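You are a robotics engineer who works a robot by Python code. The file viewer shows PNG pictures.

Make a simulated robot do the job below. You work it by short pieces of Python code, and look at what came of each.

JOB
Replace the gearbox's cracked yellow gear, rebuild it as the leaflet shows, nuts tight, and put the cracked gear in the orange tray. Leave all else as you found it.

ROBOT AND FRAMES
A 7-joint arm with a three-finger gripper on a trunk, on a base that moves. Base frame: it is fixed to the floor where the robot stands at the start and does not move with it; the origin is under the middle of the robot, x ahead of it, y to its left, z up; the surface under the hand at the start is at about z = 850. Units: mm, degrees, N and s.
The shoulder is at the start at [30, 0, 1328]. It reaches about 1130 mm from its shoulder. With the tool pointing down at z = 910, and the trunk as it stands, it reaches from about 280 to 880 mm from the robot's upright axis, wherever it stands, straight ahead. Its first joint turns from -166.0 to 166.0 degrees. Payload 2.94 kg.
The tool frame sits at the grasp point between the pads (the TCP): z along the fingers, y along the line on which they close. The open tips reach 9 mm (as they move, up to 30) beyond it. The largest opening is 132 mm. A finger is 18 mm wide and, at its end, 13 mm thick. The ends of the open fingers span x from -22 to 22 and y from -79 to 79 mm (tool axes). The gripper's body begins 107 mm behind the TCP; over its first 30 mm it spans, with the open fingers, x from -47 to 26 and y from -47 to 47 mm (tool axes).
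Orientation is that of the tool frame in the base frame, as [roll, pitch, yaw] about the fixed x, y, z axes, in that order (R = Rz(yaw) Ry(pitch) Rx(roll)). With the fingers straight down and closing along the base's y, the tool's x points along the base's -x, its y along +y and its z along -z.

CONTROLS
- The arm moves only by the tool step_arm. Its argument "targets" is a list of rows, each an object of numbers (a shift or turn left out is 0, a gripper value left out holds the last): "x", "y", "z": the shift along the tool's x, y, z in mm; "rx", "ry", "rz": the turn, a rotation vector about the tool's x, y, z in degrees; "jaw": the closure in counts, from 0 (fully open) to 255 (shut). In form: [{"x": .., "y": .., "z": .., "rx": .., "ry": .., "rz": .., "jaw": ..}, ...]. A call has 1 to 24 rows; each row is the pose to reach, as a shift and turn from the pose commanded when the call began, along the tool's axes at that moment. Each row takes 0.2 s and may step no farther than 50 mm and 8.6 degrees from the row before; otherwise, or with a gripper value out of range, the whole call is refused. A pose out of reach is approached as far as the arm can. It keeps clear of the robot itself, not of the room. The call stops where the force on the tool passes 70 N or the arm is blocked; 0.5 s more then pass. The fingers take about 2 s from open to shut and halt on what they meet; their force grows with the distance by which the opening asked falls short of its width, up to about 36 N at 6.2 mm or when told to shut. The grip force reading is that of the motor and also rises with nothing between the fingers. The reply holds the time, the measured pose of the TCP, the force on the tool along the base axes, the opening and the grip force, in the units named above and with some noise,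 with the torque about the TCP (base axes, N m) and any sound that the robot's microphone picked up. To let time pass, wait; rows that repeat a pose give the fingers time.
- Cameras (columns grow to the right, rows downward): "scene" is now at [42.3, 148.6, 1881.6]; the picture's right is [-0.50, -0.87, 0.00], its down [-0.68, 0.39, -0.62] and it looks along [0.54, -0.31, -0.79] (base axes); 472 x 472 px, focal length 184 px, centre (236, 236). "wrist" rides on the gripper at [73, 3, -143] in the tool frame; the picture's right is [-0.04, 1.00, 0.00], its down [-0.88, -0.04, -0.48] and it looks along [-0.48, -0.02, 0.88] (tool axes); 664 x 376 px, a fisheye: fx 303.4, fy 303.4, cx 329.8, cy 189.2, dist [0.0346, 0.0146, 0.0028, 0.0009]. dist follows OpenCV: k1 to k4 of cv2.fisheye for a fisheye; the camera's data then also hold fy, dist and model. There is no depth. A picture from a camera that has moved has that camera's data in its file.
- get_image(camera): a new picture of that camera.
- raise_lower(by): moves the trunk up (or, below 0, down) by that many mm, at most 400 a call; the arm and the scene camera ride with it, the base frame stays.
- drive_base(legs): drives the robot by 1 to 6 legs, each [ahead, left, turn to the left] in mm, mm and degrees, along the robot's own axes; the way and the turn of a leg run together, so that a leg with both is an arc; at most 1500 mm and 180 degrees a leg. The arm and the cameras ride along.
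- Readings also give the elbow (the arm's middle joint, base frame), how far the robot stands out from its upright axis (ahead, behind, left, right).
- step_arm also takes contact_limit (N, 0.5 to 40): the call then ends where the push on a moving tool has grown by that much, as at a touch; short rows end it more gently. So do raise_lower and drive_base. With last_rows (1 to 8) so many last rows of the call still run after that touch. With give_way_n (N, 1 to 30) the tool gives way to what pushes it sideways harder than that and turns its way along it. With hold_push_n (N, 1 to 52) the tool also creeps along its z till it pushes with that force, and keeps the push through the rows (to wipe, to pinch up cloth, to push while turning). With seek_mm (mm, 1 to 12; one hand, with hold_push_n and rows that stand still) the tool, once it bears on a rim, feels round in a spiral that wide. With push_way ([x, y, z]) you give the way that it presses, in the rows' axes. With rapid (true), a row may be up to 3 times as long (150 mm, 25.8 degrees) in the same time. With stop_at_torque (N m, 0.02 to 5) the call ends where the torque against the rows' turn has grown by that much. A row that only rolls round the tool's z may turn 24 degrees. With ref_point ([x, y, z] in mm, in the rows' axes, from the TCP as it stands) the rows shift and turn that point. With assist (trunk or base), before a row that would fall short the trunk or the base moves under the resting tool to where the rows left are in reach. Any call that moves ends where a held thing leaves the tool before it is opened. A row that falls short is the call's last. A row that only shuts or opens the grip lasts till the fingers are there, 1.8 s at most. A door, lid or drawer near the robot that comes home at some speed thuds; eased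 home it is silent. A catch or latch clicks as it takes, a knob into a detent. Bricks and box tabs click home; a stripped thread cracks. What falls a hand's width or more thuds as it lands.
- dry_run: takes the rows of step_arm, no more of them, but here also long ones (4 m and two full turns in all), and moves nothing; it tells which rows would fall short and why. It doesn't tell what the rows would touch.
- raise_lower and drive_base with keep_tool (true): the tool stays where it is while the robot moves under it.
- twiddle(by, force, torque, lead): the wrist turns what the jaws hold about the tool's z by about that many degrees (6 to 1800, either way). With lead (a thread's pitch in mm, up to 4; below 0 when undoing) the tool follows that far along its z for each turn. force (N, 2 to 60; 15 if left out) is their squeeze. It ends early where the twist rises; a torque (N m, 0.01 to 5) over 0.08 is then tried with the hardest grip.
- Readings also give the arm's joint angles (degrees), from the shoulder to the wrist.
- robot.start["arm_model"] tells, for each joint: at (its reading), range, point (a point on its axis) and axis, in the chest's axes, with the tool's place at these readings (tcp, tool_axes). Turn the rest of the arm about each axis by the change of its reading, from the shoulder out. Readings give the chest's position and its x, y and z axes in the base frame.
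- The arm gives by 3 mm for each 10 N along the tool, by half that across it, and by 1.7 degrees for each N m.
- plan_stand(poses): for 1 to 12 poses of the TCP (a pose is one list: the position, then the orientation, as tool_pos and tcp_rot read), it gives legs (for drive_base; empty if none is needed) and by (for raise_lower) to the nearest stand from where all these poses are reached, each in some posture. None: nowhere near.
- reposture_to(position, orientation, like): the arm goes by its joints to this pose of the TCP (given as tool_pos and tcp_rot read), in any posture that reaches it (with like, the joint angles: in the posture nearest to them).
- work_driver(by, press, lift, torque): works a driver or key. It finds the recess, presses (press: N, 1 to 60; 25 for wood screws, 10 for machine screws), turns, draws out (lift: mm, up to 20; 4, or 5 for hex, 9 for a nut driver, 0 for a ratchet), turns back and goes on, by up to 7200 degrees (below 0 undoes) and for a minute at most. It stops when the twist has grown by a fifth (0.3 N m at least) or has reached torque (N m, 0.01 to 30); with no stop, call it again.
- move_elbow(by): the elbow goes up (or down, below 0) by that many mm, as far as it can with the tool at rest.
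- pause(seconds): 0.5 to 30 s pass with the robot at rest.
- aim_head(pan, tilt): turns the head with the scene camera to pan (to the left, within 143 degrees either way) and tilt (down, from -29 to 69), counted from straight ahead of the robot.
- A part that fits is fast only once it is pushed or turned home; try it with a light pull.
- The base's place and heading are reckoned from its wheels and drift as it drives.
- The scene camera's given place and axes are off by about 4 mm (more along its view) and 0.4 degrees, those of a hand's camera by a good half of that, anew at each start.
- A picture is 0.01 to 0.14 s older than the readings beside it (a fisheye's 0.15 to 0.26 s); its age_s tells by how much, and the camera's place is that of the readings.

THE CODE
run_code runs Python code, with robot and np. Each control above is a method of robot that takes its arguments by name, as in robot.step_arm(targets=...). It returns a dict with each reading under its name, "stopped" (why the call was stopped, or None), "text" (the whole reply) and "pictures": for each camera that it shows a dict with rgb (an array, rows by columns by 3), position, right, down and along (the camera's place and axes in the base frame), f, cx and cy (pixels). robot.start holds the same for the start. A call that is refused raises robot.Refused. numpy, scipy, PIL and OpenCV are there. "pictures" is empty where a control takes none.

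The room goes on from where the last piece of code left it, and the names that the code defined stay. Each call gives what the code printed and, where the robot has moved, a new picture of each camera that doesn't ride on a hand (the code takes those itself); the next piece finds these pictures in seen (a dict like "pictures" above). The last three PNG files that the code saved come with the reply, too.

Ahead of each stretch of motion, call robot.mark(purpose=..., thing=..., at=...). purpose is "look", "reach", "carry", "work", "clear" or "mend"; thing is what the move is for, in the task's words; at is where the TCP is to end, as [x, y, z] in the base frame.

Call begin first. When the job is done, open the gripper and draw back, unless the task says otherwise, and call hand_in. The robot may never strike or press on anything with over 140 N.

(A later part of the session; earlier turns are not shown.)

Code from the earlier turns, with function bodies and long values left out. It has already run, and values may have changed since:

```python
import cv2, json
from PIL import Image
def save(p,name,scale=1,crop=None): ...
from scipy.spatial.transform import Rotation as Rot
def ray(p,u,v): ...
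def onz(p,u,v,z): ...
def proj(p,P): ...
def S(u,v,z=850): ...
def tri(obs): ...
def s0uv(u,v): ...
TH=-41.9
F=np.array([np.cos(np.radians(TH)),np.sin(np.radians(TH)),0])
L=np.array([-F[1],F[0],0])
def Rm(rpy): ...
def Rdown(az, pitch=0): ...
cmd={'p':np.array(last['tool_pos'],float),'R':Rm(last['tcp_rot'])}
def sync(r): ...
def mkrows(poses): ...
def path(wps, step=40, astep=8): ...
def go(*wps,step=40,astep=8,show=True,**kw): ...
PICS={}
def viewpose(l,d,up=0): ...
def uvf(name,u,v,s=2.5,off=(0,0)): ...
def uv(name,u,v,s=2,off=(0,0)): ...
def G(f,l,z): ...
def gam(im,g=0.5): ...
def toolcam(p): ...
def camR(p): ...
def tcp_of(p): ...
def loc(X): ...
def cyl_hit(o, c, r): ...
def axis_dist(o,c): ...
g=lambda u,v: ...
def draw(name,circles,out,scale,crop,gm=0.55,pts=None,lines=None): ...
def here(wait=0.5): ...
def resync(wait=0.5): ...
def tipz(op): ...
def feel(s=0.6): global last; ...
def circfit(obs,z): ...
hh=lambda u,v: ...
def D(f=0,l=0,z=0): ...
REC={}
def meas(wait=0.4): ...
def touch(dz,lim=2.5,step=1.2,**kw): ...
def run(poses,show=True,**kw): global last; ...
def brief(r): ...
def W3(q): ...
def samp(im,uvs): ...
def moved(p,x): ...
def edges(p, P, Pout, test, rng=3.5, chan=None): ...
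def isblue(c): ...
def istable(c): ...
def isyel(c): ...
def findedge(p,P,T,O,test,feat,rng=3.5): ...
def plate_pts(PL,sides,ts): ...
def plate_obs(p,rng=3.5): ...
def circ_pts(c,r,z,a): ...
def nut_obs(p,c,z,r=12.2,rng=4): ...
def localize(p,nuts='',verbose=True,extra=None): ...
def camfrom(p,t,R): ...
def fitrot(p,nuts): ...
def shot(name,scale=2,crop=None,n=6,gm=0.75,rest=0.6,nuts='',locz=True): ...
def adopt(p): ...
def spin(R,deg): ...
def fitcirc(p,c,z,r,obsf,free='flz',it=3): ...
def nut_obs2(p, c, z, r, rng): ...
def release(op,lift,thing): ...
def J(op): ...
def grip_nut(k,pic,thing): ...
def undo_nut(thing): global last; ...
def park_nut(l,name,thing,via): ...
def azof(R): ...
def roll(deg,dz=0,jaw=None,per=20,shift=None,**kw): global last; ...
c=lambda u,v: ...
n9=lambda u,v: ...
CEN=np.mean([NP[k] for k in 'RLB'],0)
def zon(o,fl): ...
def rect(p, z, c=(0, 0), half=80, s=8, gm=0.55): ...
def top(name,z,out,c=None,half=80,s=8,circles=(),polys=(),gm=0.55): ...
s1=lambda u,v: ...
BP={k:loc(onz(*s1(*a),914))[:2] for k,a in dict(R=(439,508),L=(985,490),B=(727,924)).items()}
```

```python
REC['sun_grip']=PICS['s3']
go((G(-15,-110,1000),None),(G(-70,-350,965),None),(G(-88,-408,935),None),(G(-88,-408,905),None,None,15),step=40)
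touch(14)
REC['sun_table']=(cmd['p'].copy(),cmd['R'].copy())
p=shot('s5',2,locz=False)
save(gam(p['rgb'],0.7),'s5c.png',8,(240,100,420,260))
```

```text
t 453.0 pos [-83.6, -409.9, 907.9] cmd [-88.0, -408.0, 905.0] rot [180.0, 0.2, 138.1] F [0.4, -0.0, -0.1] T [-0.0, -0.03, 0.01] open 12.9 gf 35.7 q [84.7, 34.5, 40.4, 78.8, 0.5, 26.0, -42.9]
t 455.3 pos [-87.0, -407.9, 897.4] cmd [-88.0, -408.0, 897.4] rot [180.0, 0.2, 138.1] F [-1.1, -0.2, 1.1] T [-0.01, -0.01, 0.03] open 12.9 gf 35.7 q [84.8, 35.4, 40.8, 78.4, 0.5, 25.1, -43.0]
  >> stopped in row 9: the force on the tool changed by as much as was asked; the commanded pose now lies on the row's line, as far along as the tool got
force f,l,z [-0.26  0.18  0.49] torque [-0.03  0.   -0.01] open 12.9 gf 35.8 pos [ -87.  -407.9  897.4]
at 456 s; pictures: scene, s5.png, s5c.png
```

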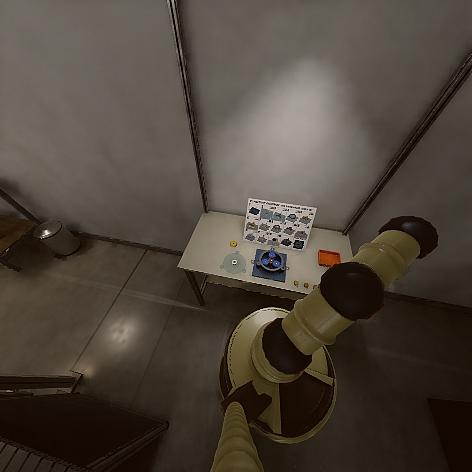

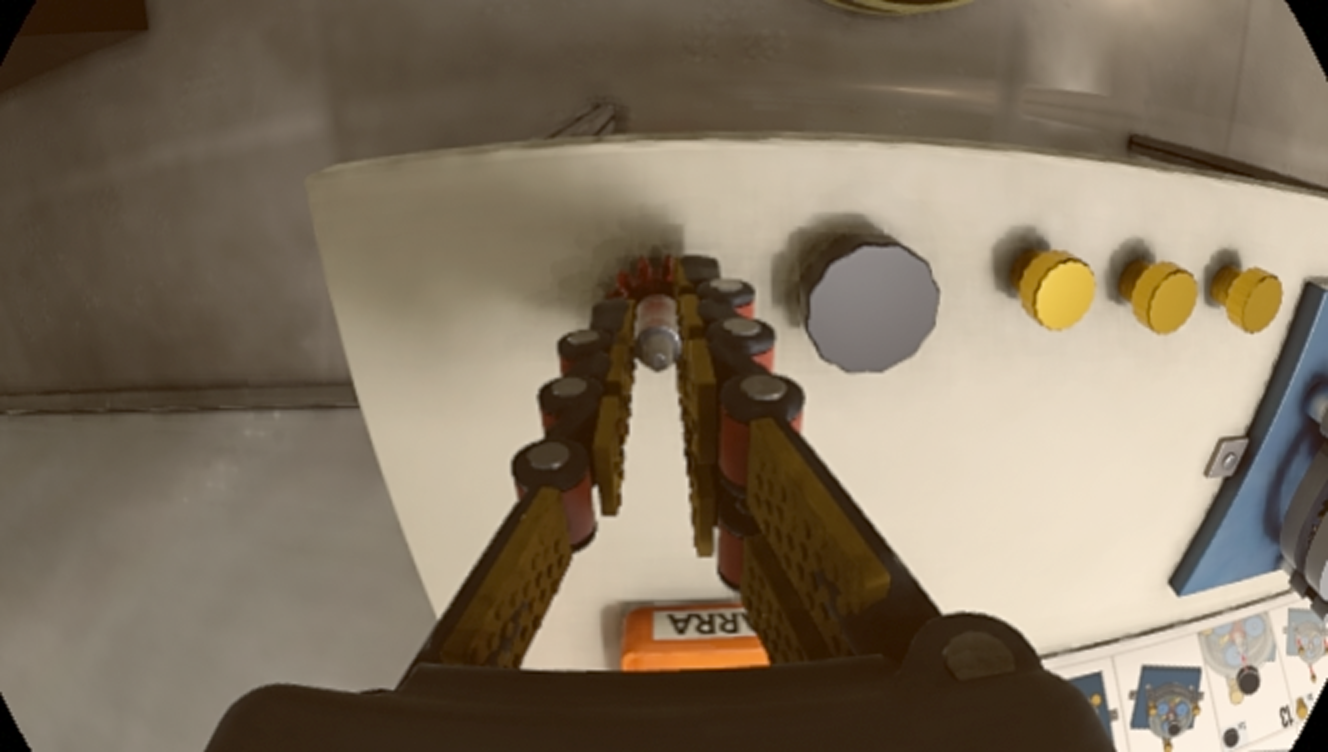

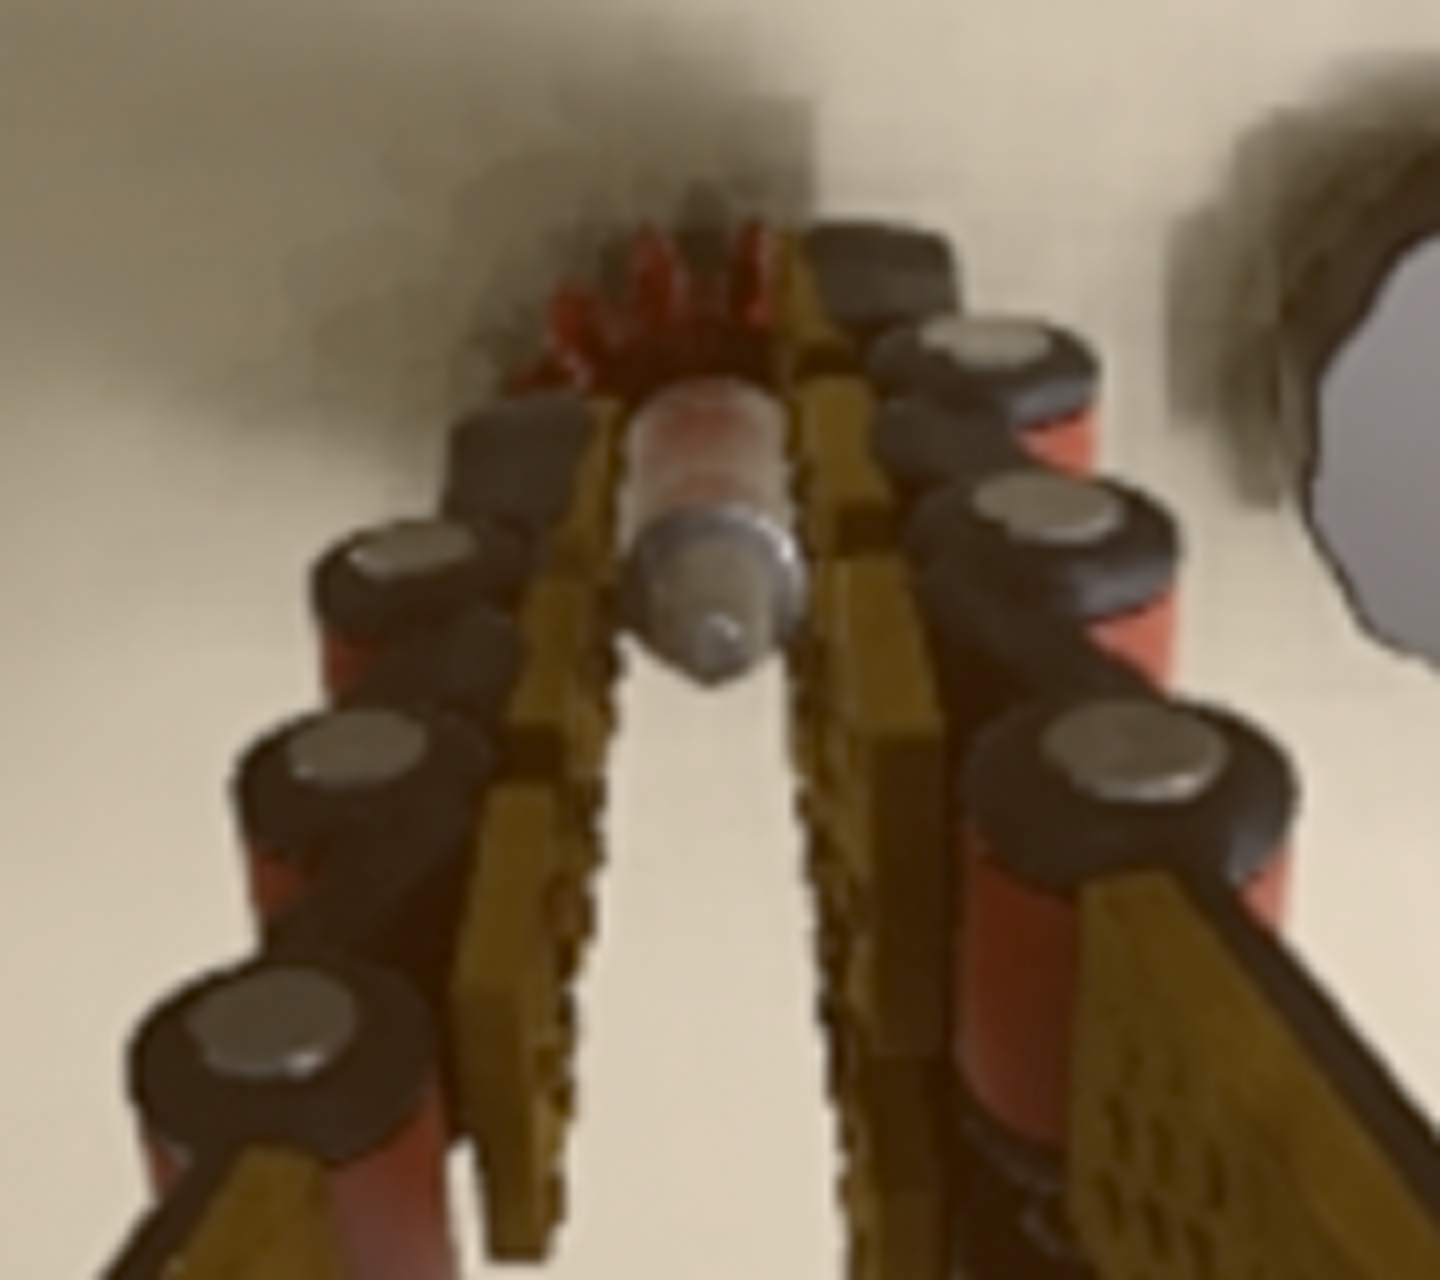

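```python
def U2(a): return np.array([np.cos(np.radians(a)),np.sin(np.radians(a))])
release(30,42,'red sun gear')
RG=CEN+64.4*U2(59.6)
robot.mark(purpose='reach',thing='upper ring gear',at=G(*RG,934).round().tolist())
go((G(-70,-340,975),None),(G(0,-60,990),Rdown(TH-22),J(24)),(G(RG[0]-3,RG[1]-10,978),Rdown(TH-30.4)),(G(*RG,972),None,None,6),(G(*RG,958),None,None,6))
p=shot('r1',2,n=12)
top('r1',915.5,'d.png',half=100,s=6,circles=[(CEN,57),(CEN,72)]+[(v,24.3) for v in BP.values()]);
```

```text
t 461.7 pos [33.9, 56.9, 955.3] cmd [33.0, 57.1, 958.0] rot [180.0, 0.1, 107.8] F [0.2, -0.2, -0.5] T [0.01, -0.01, 0.02] open 24.1 gf 0.1 q [34.5, 26.3, 40.8, 85.8, 0.0, 26.7, 38.2]
force f,l,z [ 0.26 -0.09 -0.41] torque [-0.03  0.01  0.01] open 24.1 gf 0.0 pos [ 33.8  57.  955.3]
  loc: corr [-0.44 -0.94  1.35  0.04 -0.02 -0.07] n [12 44 24 21] med 0.07 TCP [ 33.23  56.12 956.61] cmd [ 33.02  57.08 958.  ]
at 462 s; pictures: scene, r1.png, d.png
```

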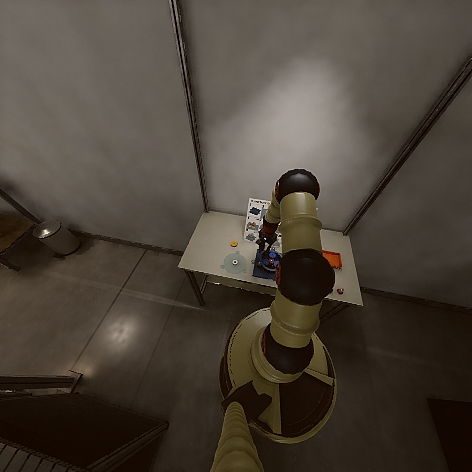

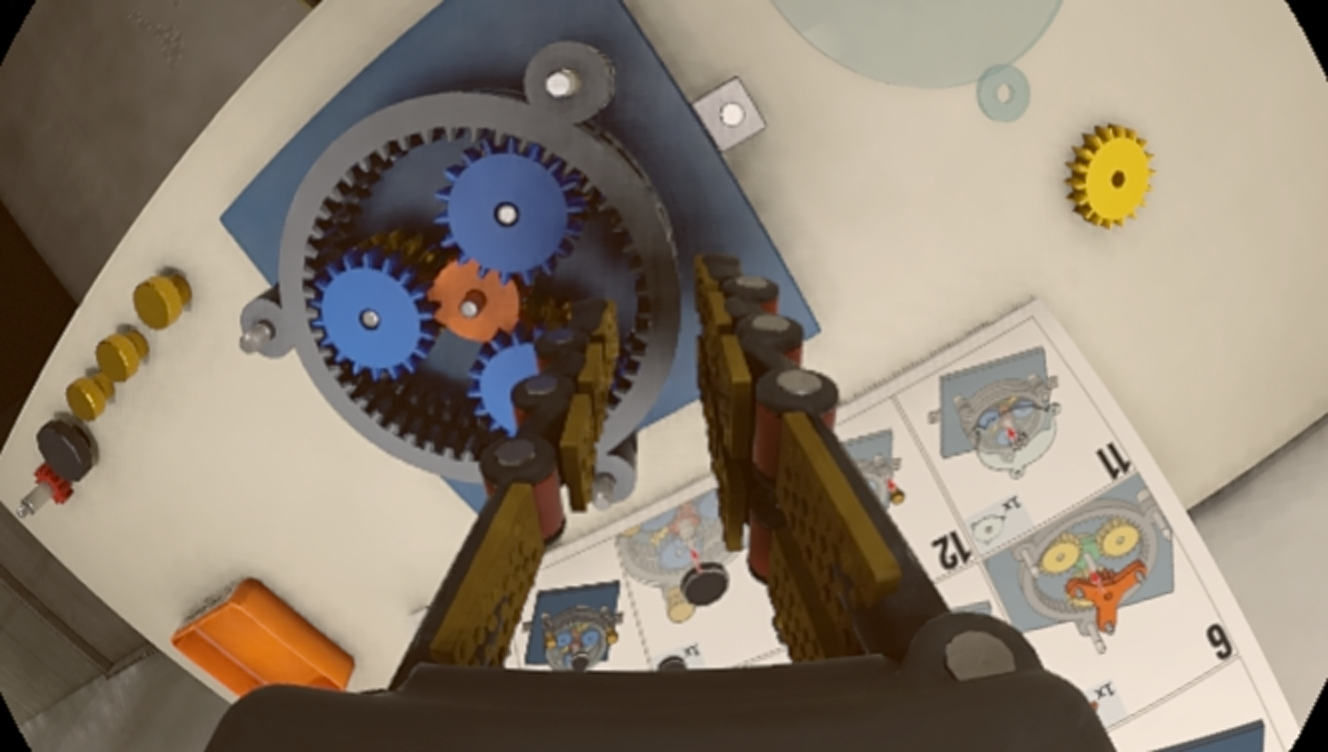

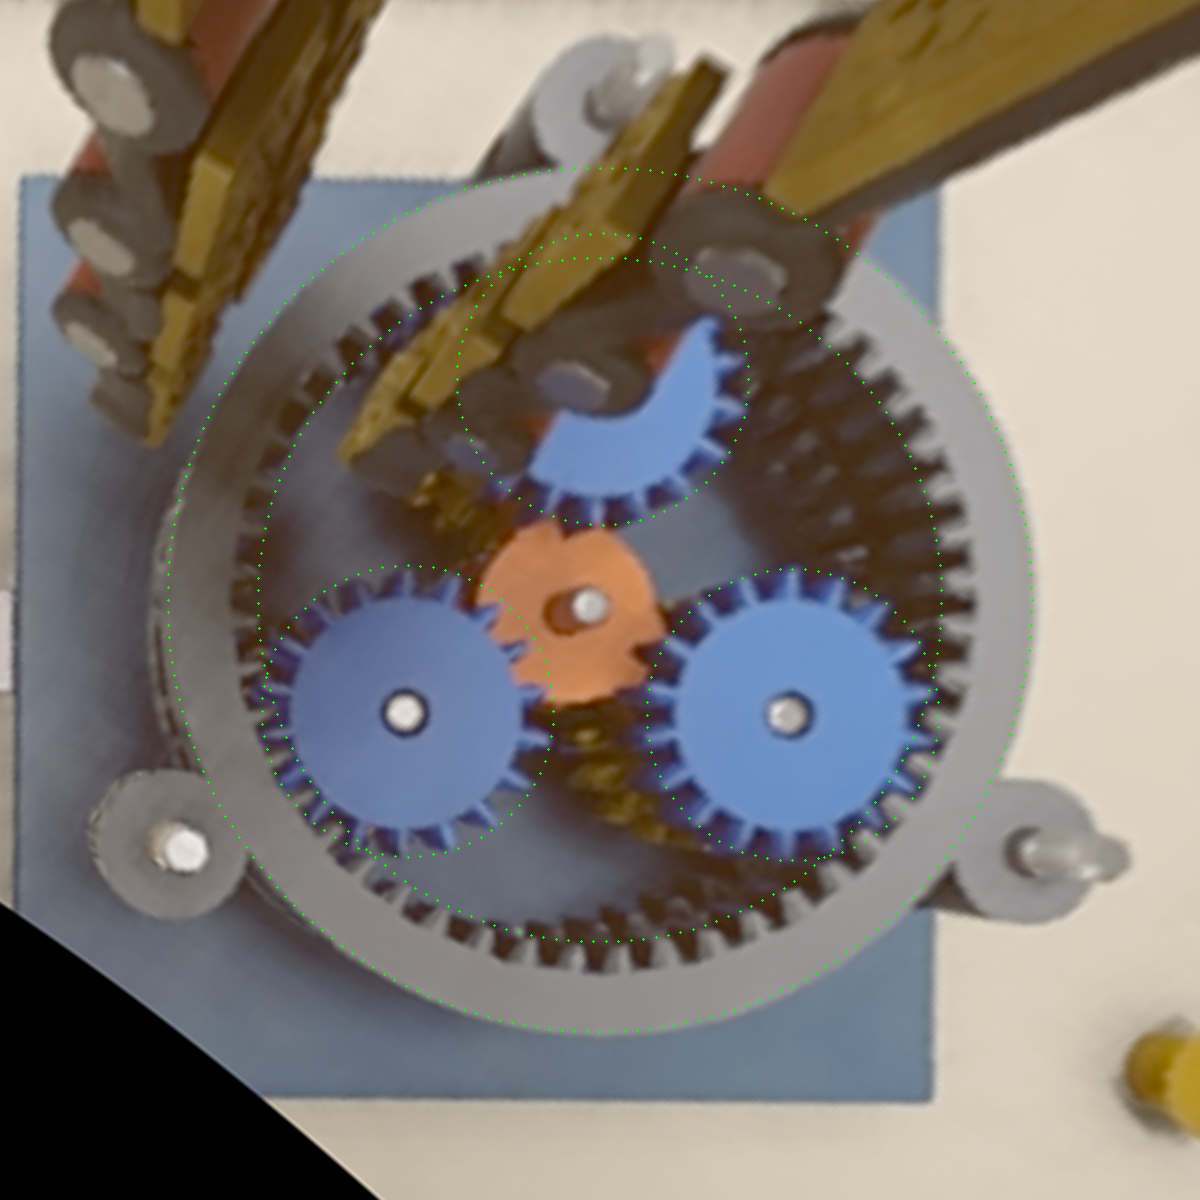

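```python
cmd['p']=cmd['p']+0.6*(PICS['r1']['tcp']-cmd['p'])
go((G(*RG,935),None),step=4,contact_limit=5)
p=shot('r2',0)
go((None,None,255))
p=shot('r3',2,n=12)
```

```text
t 463.9 pos [34.4, 57.1, 934.0] cmd [33.0, 57.1, 935.0] rot [-179.9, 0.1, 107.8] F [0.7, -0.3, 0.0] T [0.03, -0.04, -0.01] open 24.1 gf 0.0 q [34.4, 28.6, 41.4, 84.4, 0.0, 25.2, 38.3]
force f,l,z [0.19 0.15 0.12] torque [-0.02  0.01  0.01] open 24.1 gf 0.0 pos [ 34.5  57.  934.4]
  loc: corr [-0.66 -0.85  1.17  0.06 -0.04 -0.08] n [13 43 25 18] med 0.06 TCP [ 33.71  56.23 935.51] cmd [ 33.02  57.08 935.  ]
t 465.4 pos [33.9, 57.0, 934.5] cmd [33.0, 57.1, 935.0] rot [180.0, 0.0, 107.2] F [0.7, 2.1, 0.2] T [0.02, 0.01, -0.26] open 15.1 gf 32.6 q [34.5, 28.5, 41.4, 84.5, 0.1, 25.2, 38.5]
  >> mean force: [0.35, 0.44, 0.28]
force f,l,z [-0.45  2.26 -0.11] torque [ 0.06  0.01 -0.33] open 15.1 gf 35.6 pos [ 33.9  57.  934.5]
  loc: corr [-0.58 -0.9   1.11  0.02 -0.02  0.1 ] n [13 44 24 16] med 0.07 TCP [ 33.39  56.3  935.59] cmd [ 33.02  57.08 935.  ]
at 466 s; pictures: scene, r3.png
```

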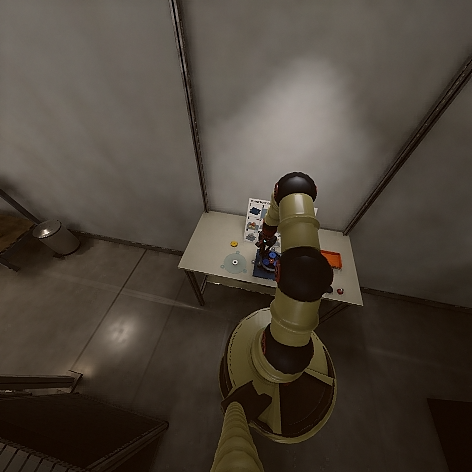

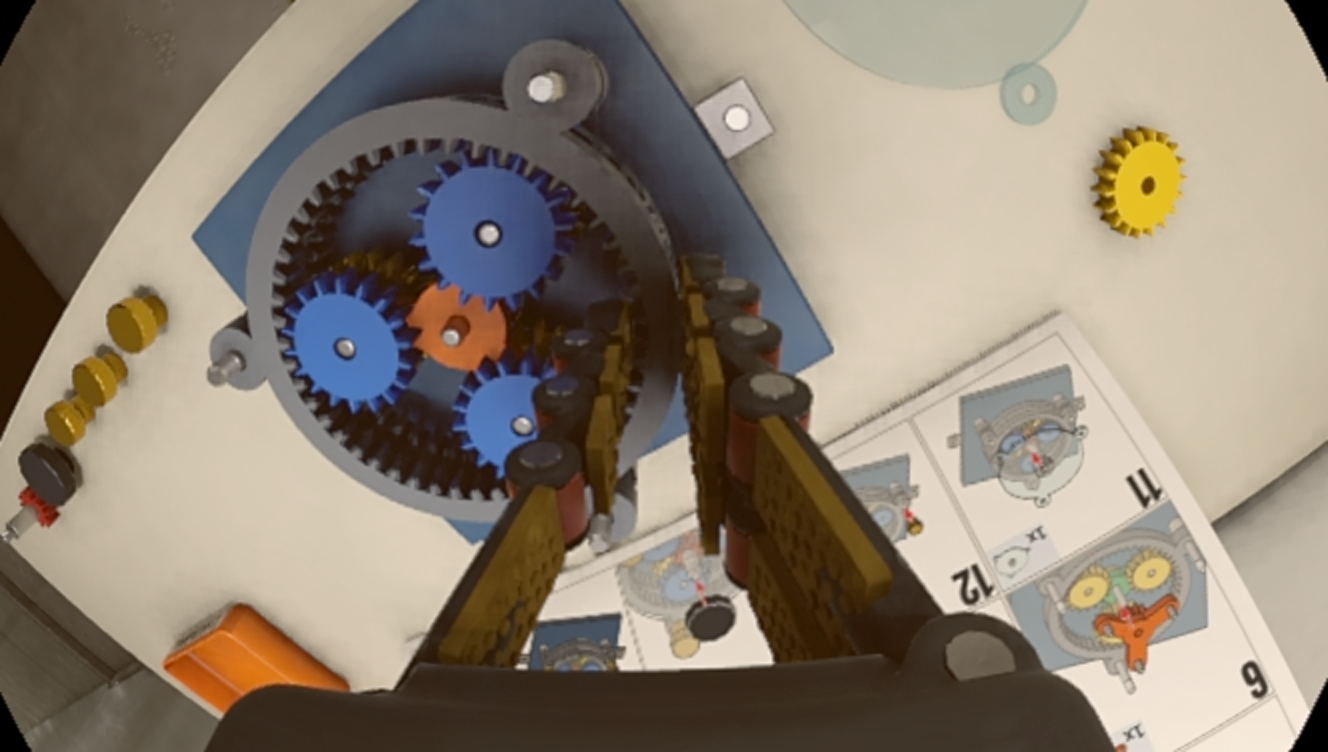

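```python
def wturn(R,deg): return Rot.from_euler('z',deg,degrees=True).as_matrix()@R
robot.mark(purpose='carry',thing='upper ring gear',at=G(-3,461,884).round().tolist())
go((D(0,0.3,1.5),wturn(cmd['R'],-1.0)))
feel()
```

```text
t 466.5 pos [34.1, 56.8, 934.5] cmd [33.0, 57.4, 936.5] rot [179.9, -0.1, 106.9] F [-0.5, 1.7, -2.3] T [0.1, -0.04, -0.1] open 14.7 gf 35.5 q [34.5, 28.5, 41.4, 84.4, 0.4, 25.4, 38.7]
force f,l,z [-0.99  0.71 -1.77] torque [ 0.08 -0.03 -0.15] open 14.7 gf 35.2 pos [ 34.4  58.  934.5]
at 467 s; pictures: scene
```

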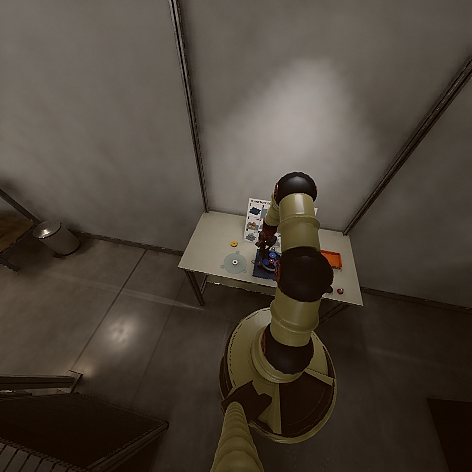

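```python
go((D(0,0,2),wturn(cmd['R'],-0.6)),(D(0,0,14),None),step=1.5,contact_limit=7)
p=shot('r4',2,n=12)
```

```text
t 469.5 pos [34.0, 57.4, 950.6] cmd [33.0, 57.4, 950.5] rot [179.6, 0.3, 106.4] F [0.2, -1.9, -3.6] T [0.1, -0.04, 0.04] open 14.7 gf 36.1 q [34.4, 26.7, 41.1, 85.6, 0.4, 25.9, 39.3]
force f,l,z [ 0.4  -2.51 -2.87] torque [ 0.12 -0.09  0.05] open 14.7 gf 36.0 pos [ 33.9  57.4 950.6]
  loc: corr [-1.06 -0.51 -0.37  0.03  0.01 -0.09] n [ 9 45 23 16] med 0.05 TCP [ 32.74  56.86 950.19] cmd [ 33.02  57.38 950.5 ]
at 470 s; pictures: scene, r4.png
```

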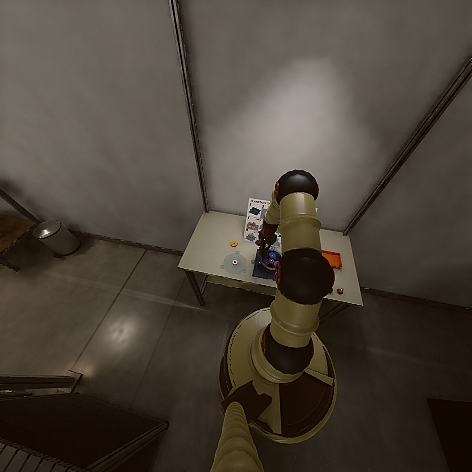

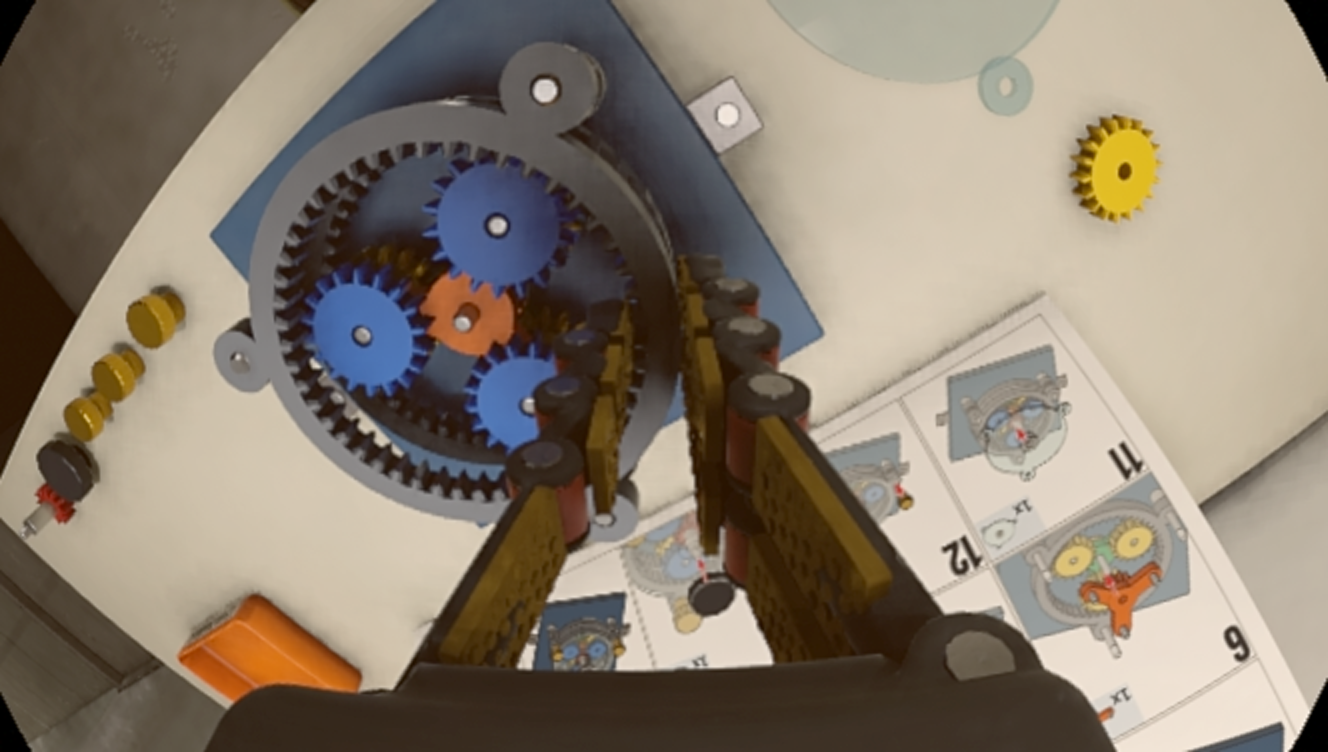

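```python
go((D(0,-0.5,20),None),step=2,contact_limit=7)
p=shot('r5',2,n=12)
```

```text
t 472.7 pos [33.6, 57.3, 970.4] cmd [33.0, 56.9, 970.5] rot [179.6, 0.3, 106.3] F [-1.7, 0.2, -1.9] T [0.14, -0.09, -0.03] open 14.7 gf 35.7 q [34.4, 24.8, 40.4, 86.6, 0.4, 27.6, 39.4]
force f,l,z [-0.14  0.06 -2.55] torque [ 0.11 -0.1  -0.04] open 14.7 gf 35.6 pos [ 33.8  57.2 970.1]
  loc: corr [-0.13 -0.    0.11  0.07 -0.01 -0.05] n [ 5 46 22 29] med 0.06 TCP [ 33.5   57.27 970.13] cmd [ 33.02  56.88 970.5 ]
at 473 s; pictures: scene, r5.png
```

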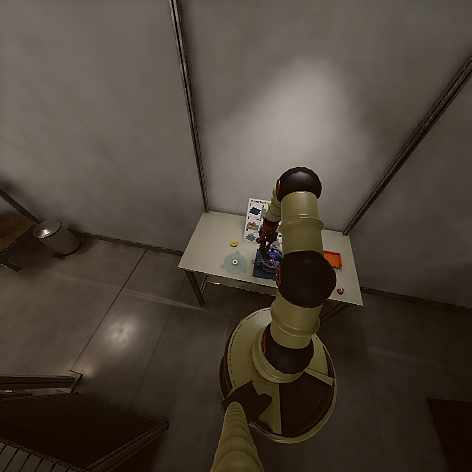

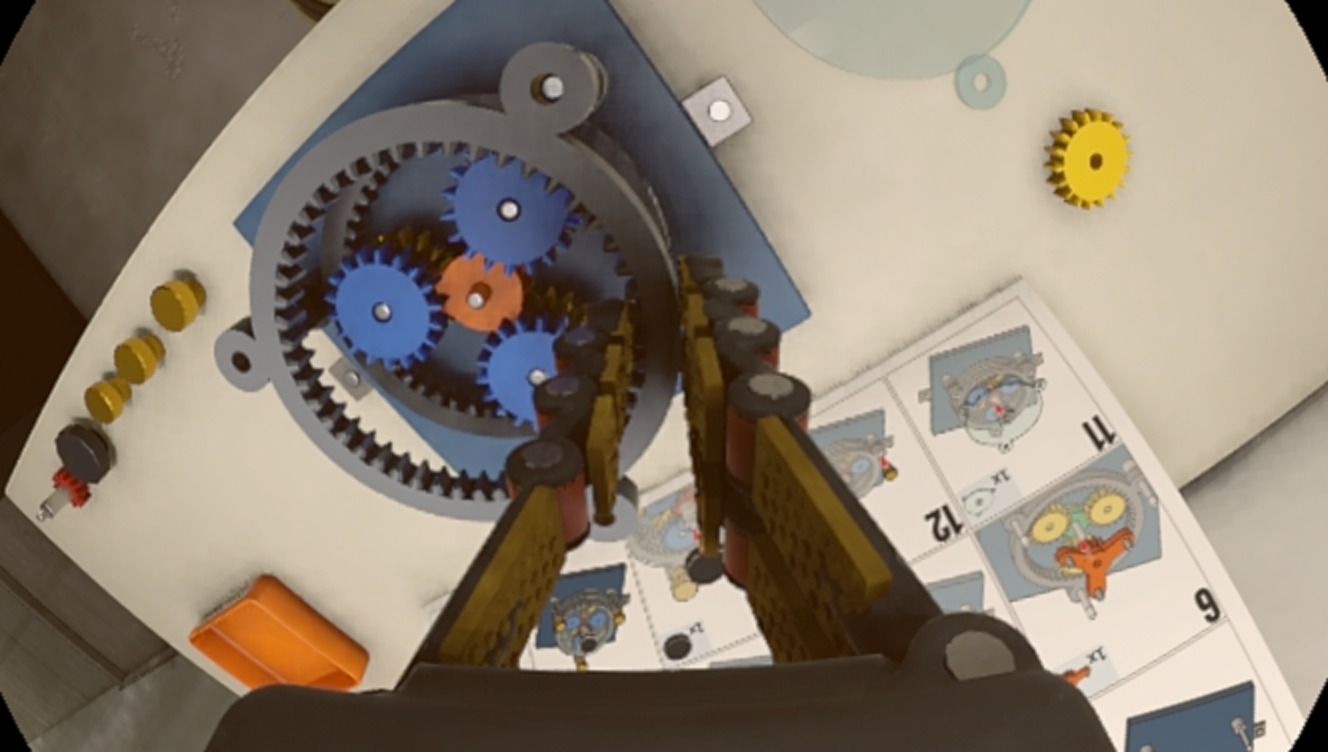

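```python
go((D(z=20),None,None,10),(G(25,160,992),None),(G(2,420,965),None),(G(-2,461,930),None),(G(-2,461,897),None,None,12),step=30)
touch(18,lim=5)
REC['ring_table']=(cmd['p'].copy(),cmd['R'].copy())
p=shot('r6',2,locz=False)
```

```text
t 478.5 pos [-2.5, 462.2, 897.0] cmd [-2.0, 461.0, 897.0] rot [179.9, 0.2, 106.2] F [0.1, 0.1, -2.0] T [0.13, -0.07, 0.02] open 14.7 gf 35.7 q [-1.0, 50.7, 30.1, 59.9, -0.3, 38.8, 75.4]
t 482.0 pos [-0.8, 461.6, 883.2] cmd [-2.0, 461.0, 883.2] rot [-179.6, 0.2, 106.3] F [0.5, 0.9, -0.8] T [-0.03, -0.1, 0.01] open 14.7 gf 35.9 q [-0.9, 52.5, 29.8, 58.7, -0.6, 38.8, 75.4]
  >> stopped in row 15: the force on the tool changed by as much as was asked; the commanded pose now lies on the row's line, as far along as the tool got
force f,l,z [-0.54 -0.21  0.19] torque [-0.16 -0.09 -0.05] open 14.7 gf 36.1 pos [ -0.5 461.6 883.2]
at 483 s; pictures: scene, r6.png
```

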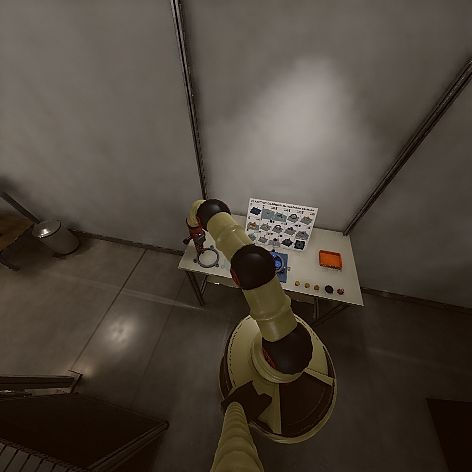

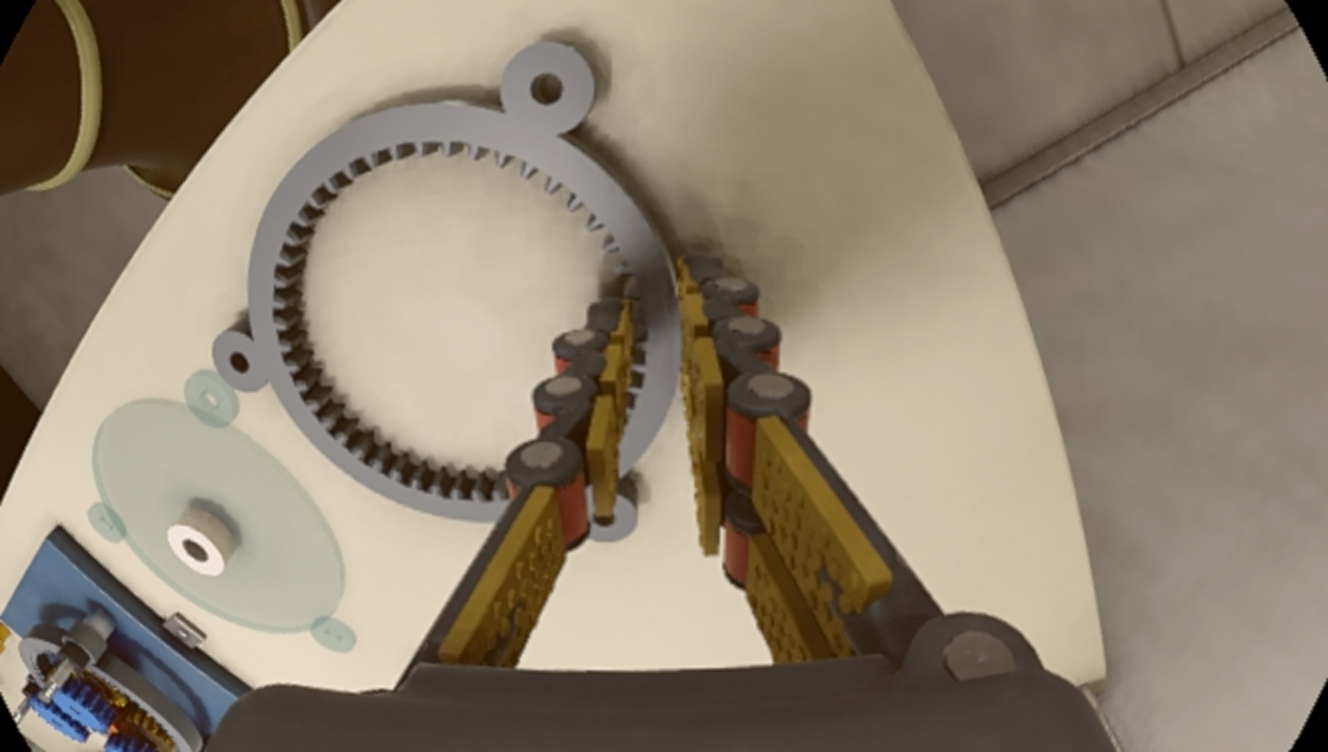

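```python
release(25,30,'upper ring gear')
robot.mark(purpose='reach',thing='back blue gear',at=G(*BP['B'],934).round().tolist())
go((G(5,380,960),None),(G(30,110,985),Rdown(TH-5),J(58)),(G(BP['B'][0],15,980),Rdown(TH)),(G(*BP['B'],974),None,None,7),(G(*BP['B'],960),None,None,6))
p=shot('b1',2,n=12)
top('b1',914.5,'d.png',half=100,s=6,circles=[(v,24.3) for v in BP.values()]);
```

```text
t 489.6 pos [38.1, 1.1, 959.6] cmd [37.2, 1.0, 960.0] rot [-179.8, 0.1, 137.8] F [-0.5, 0.3, -0.5] T [-0.02, 0.02, -0.01] open 57.9 gf 0.0 q [40.2, 26.0, 40.7, 85.9, -0.3, 27.0, 2.6]
force f,l,z [ 0.02 -0.29 -0.17] torque [-0.01  0.    0.  ] open 57.9 gf 0.1 pos [ 38.2   1.1 959.6]
  loc: corr [-0.33 -0.64 -0.14  0.    0.02  0.12] n [20  0 32 41] med 0.1 TCP [ 37.86   0.61 959.44] cmd [ 37.21   1.01 960.  ]
at 490 s; pictures: scene, b1.png, d.png
```

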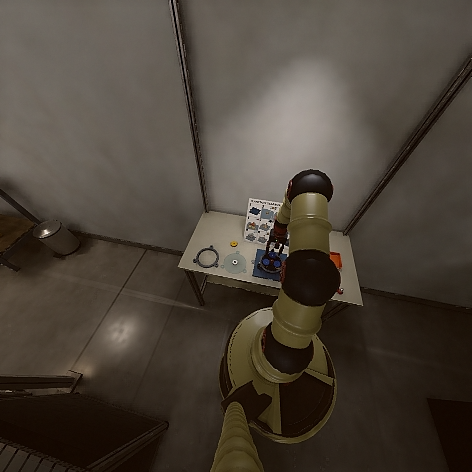

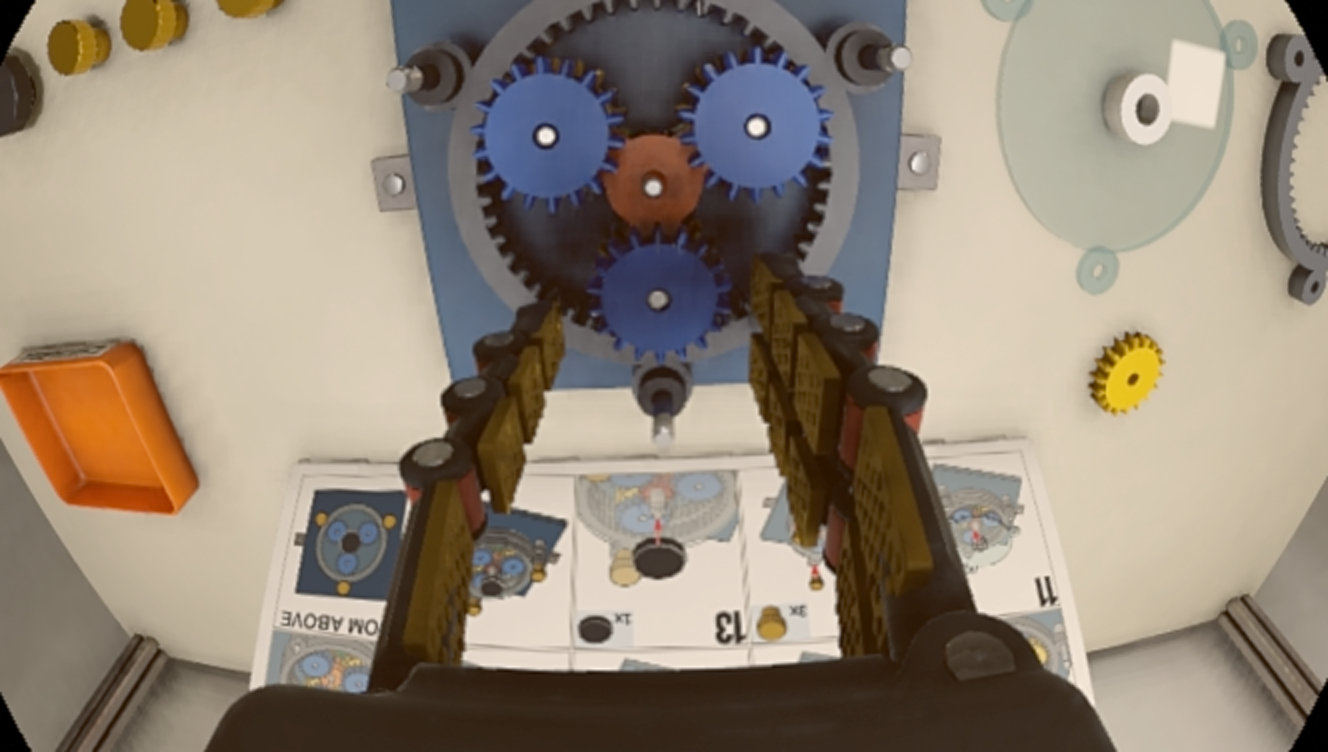

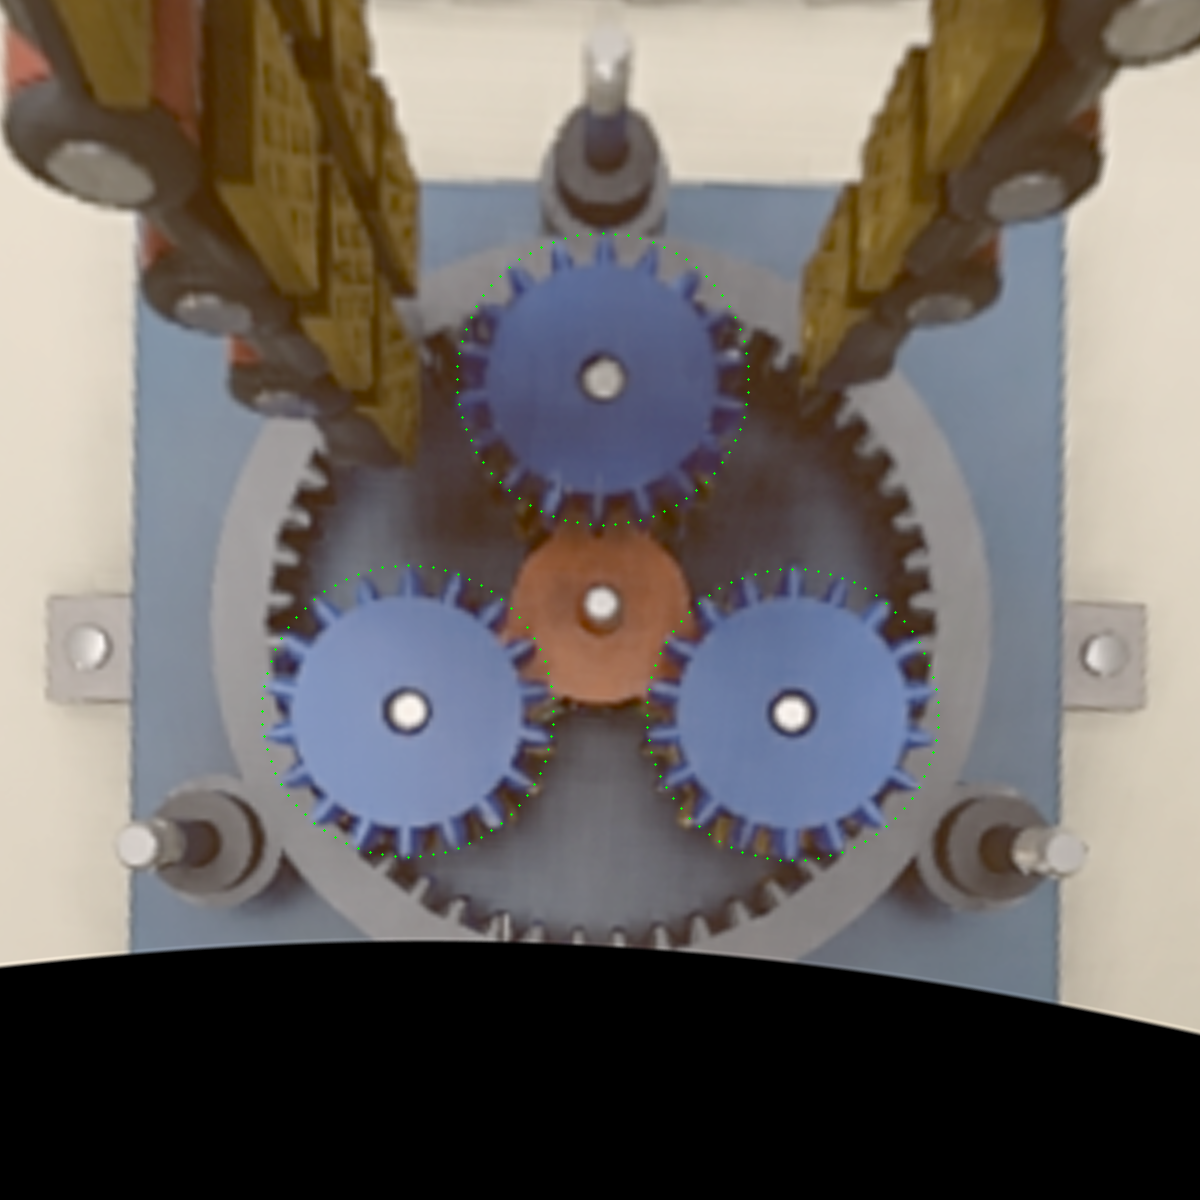

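```python
def blend(name,k=0.6): cmd['p']=cmd['p']+k*(PICS[name]['tcp']-cmd['p'])
def pgrip(c,daz,off=0.75): return np.array(c)-off*U2(90+daz)
blend('b1')
go((G(*pgrip(BP['B'],-10),944),Rdown(TH-10)),(G(*pgrip(BP['B'],-10),934.5),None),step=5,astep=4,show=False)
go((None,None,255))
p=shot('b2',4,(190,40,470,290),gm=0.6)
robot.mark(purpose='carry',thing='back blue gear',at=G(-5,-350,883).round().tolist())
go((D(z=16),None),step=2,contact_limit=8)
p=shot('b3',4,(190,20,470,290),gm=0.6)
```

```text
t 493.2 pos [37.7, 1.4, 933.9] cmd [37.1, 0.3, 934.5] rot [179.9, 0.3, 128.4] F [1.1, 0.2, -0.1] T [0.01, -0.02, -0.01] open 47.6 gf 34.2 q [40.2, 28.4, 41.5, 84.6, 0.0, 24.9, 11.9]
  >> mean force: [0.29, -0.32, 0.08]
force f,l,z [0.92 0.34 0.08] torque [ 0.03 -0.01 -0.01] open 47.6 gf 34.7 pos [ 37.7   1.3 933.9]
  loc: corr [-0.13 -0.54  1.06 -0.03 -0.01 -0.02] n [19  0 35 43] med 0.06 TCP [ 37.6    0.68 935.  ] cmd [ 37.08   0.27 934.5 ]
t 495.9 pos [36.7, 1.1, 949.6] cmd [37.1, 0.3, 950.5] rot [179.9, 0.2, 128.4] F [-0.4, 0.0, 0.2] T [-0.01, 0.03, -0.02] open 47.6 gf 34.7 q [40.2, 26.9, 41.1, 85.5, 0.0, 26.0, 11.9]
force f,l,z [-0.48 -0.09 -0.15] torque [-0.01  0.01 -0.01] open 47.6 gf 35.0 pos [ 36.7   1.1 949.7]
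  loc: corr [ 0.04 -0.45 -0.41  0.    0.03 -0.04] n [21  0 35 42] med 0.07 TCP [ 36.72   0.57 949.27] cmd [ 37.08   0.27 950.5 ]
at 497 s; pictures: scene, b2.png, b3.png
```

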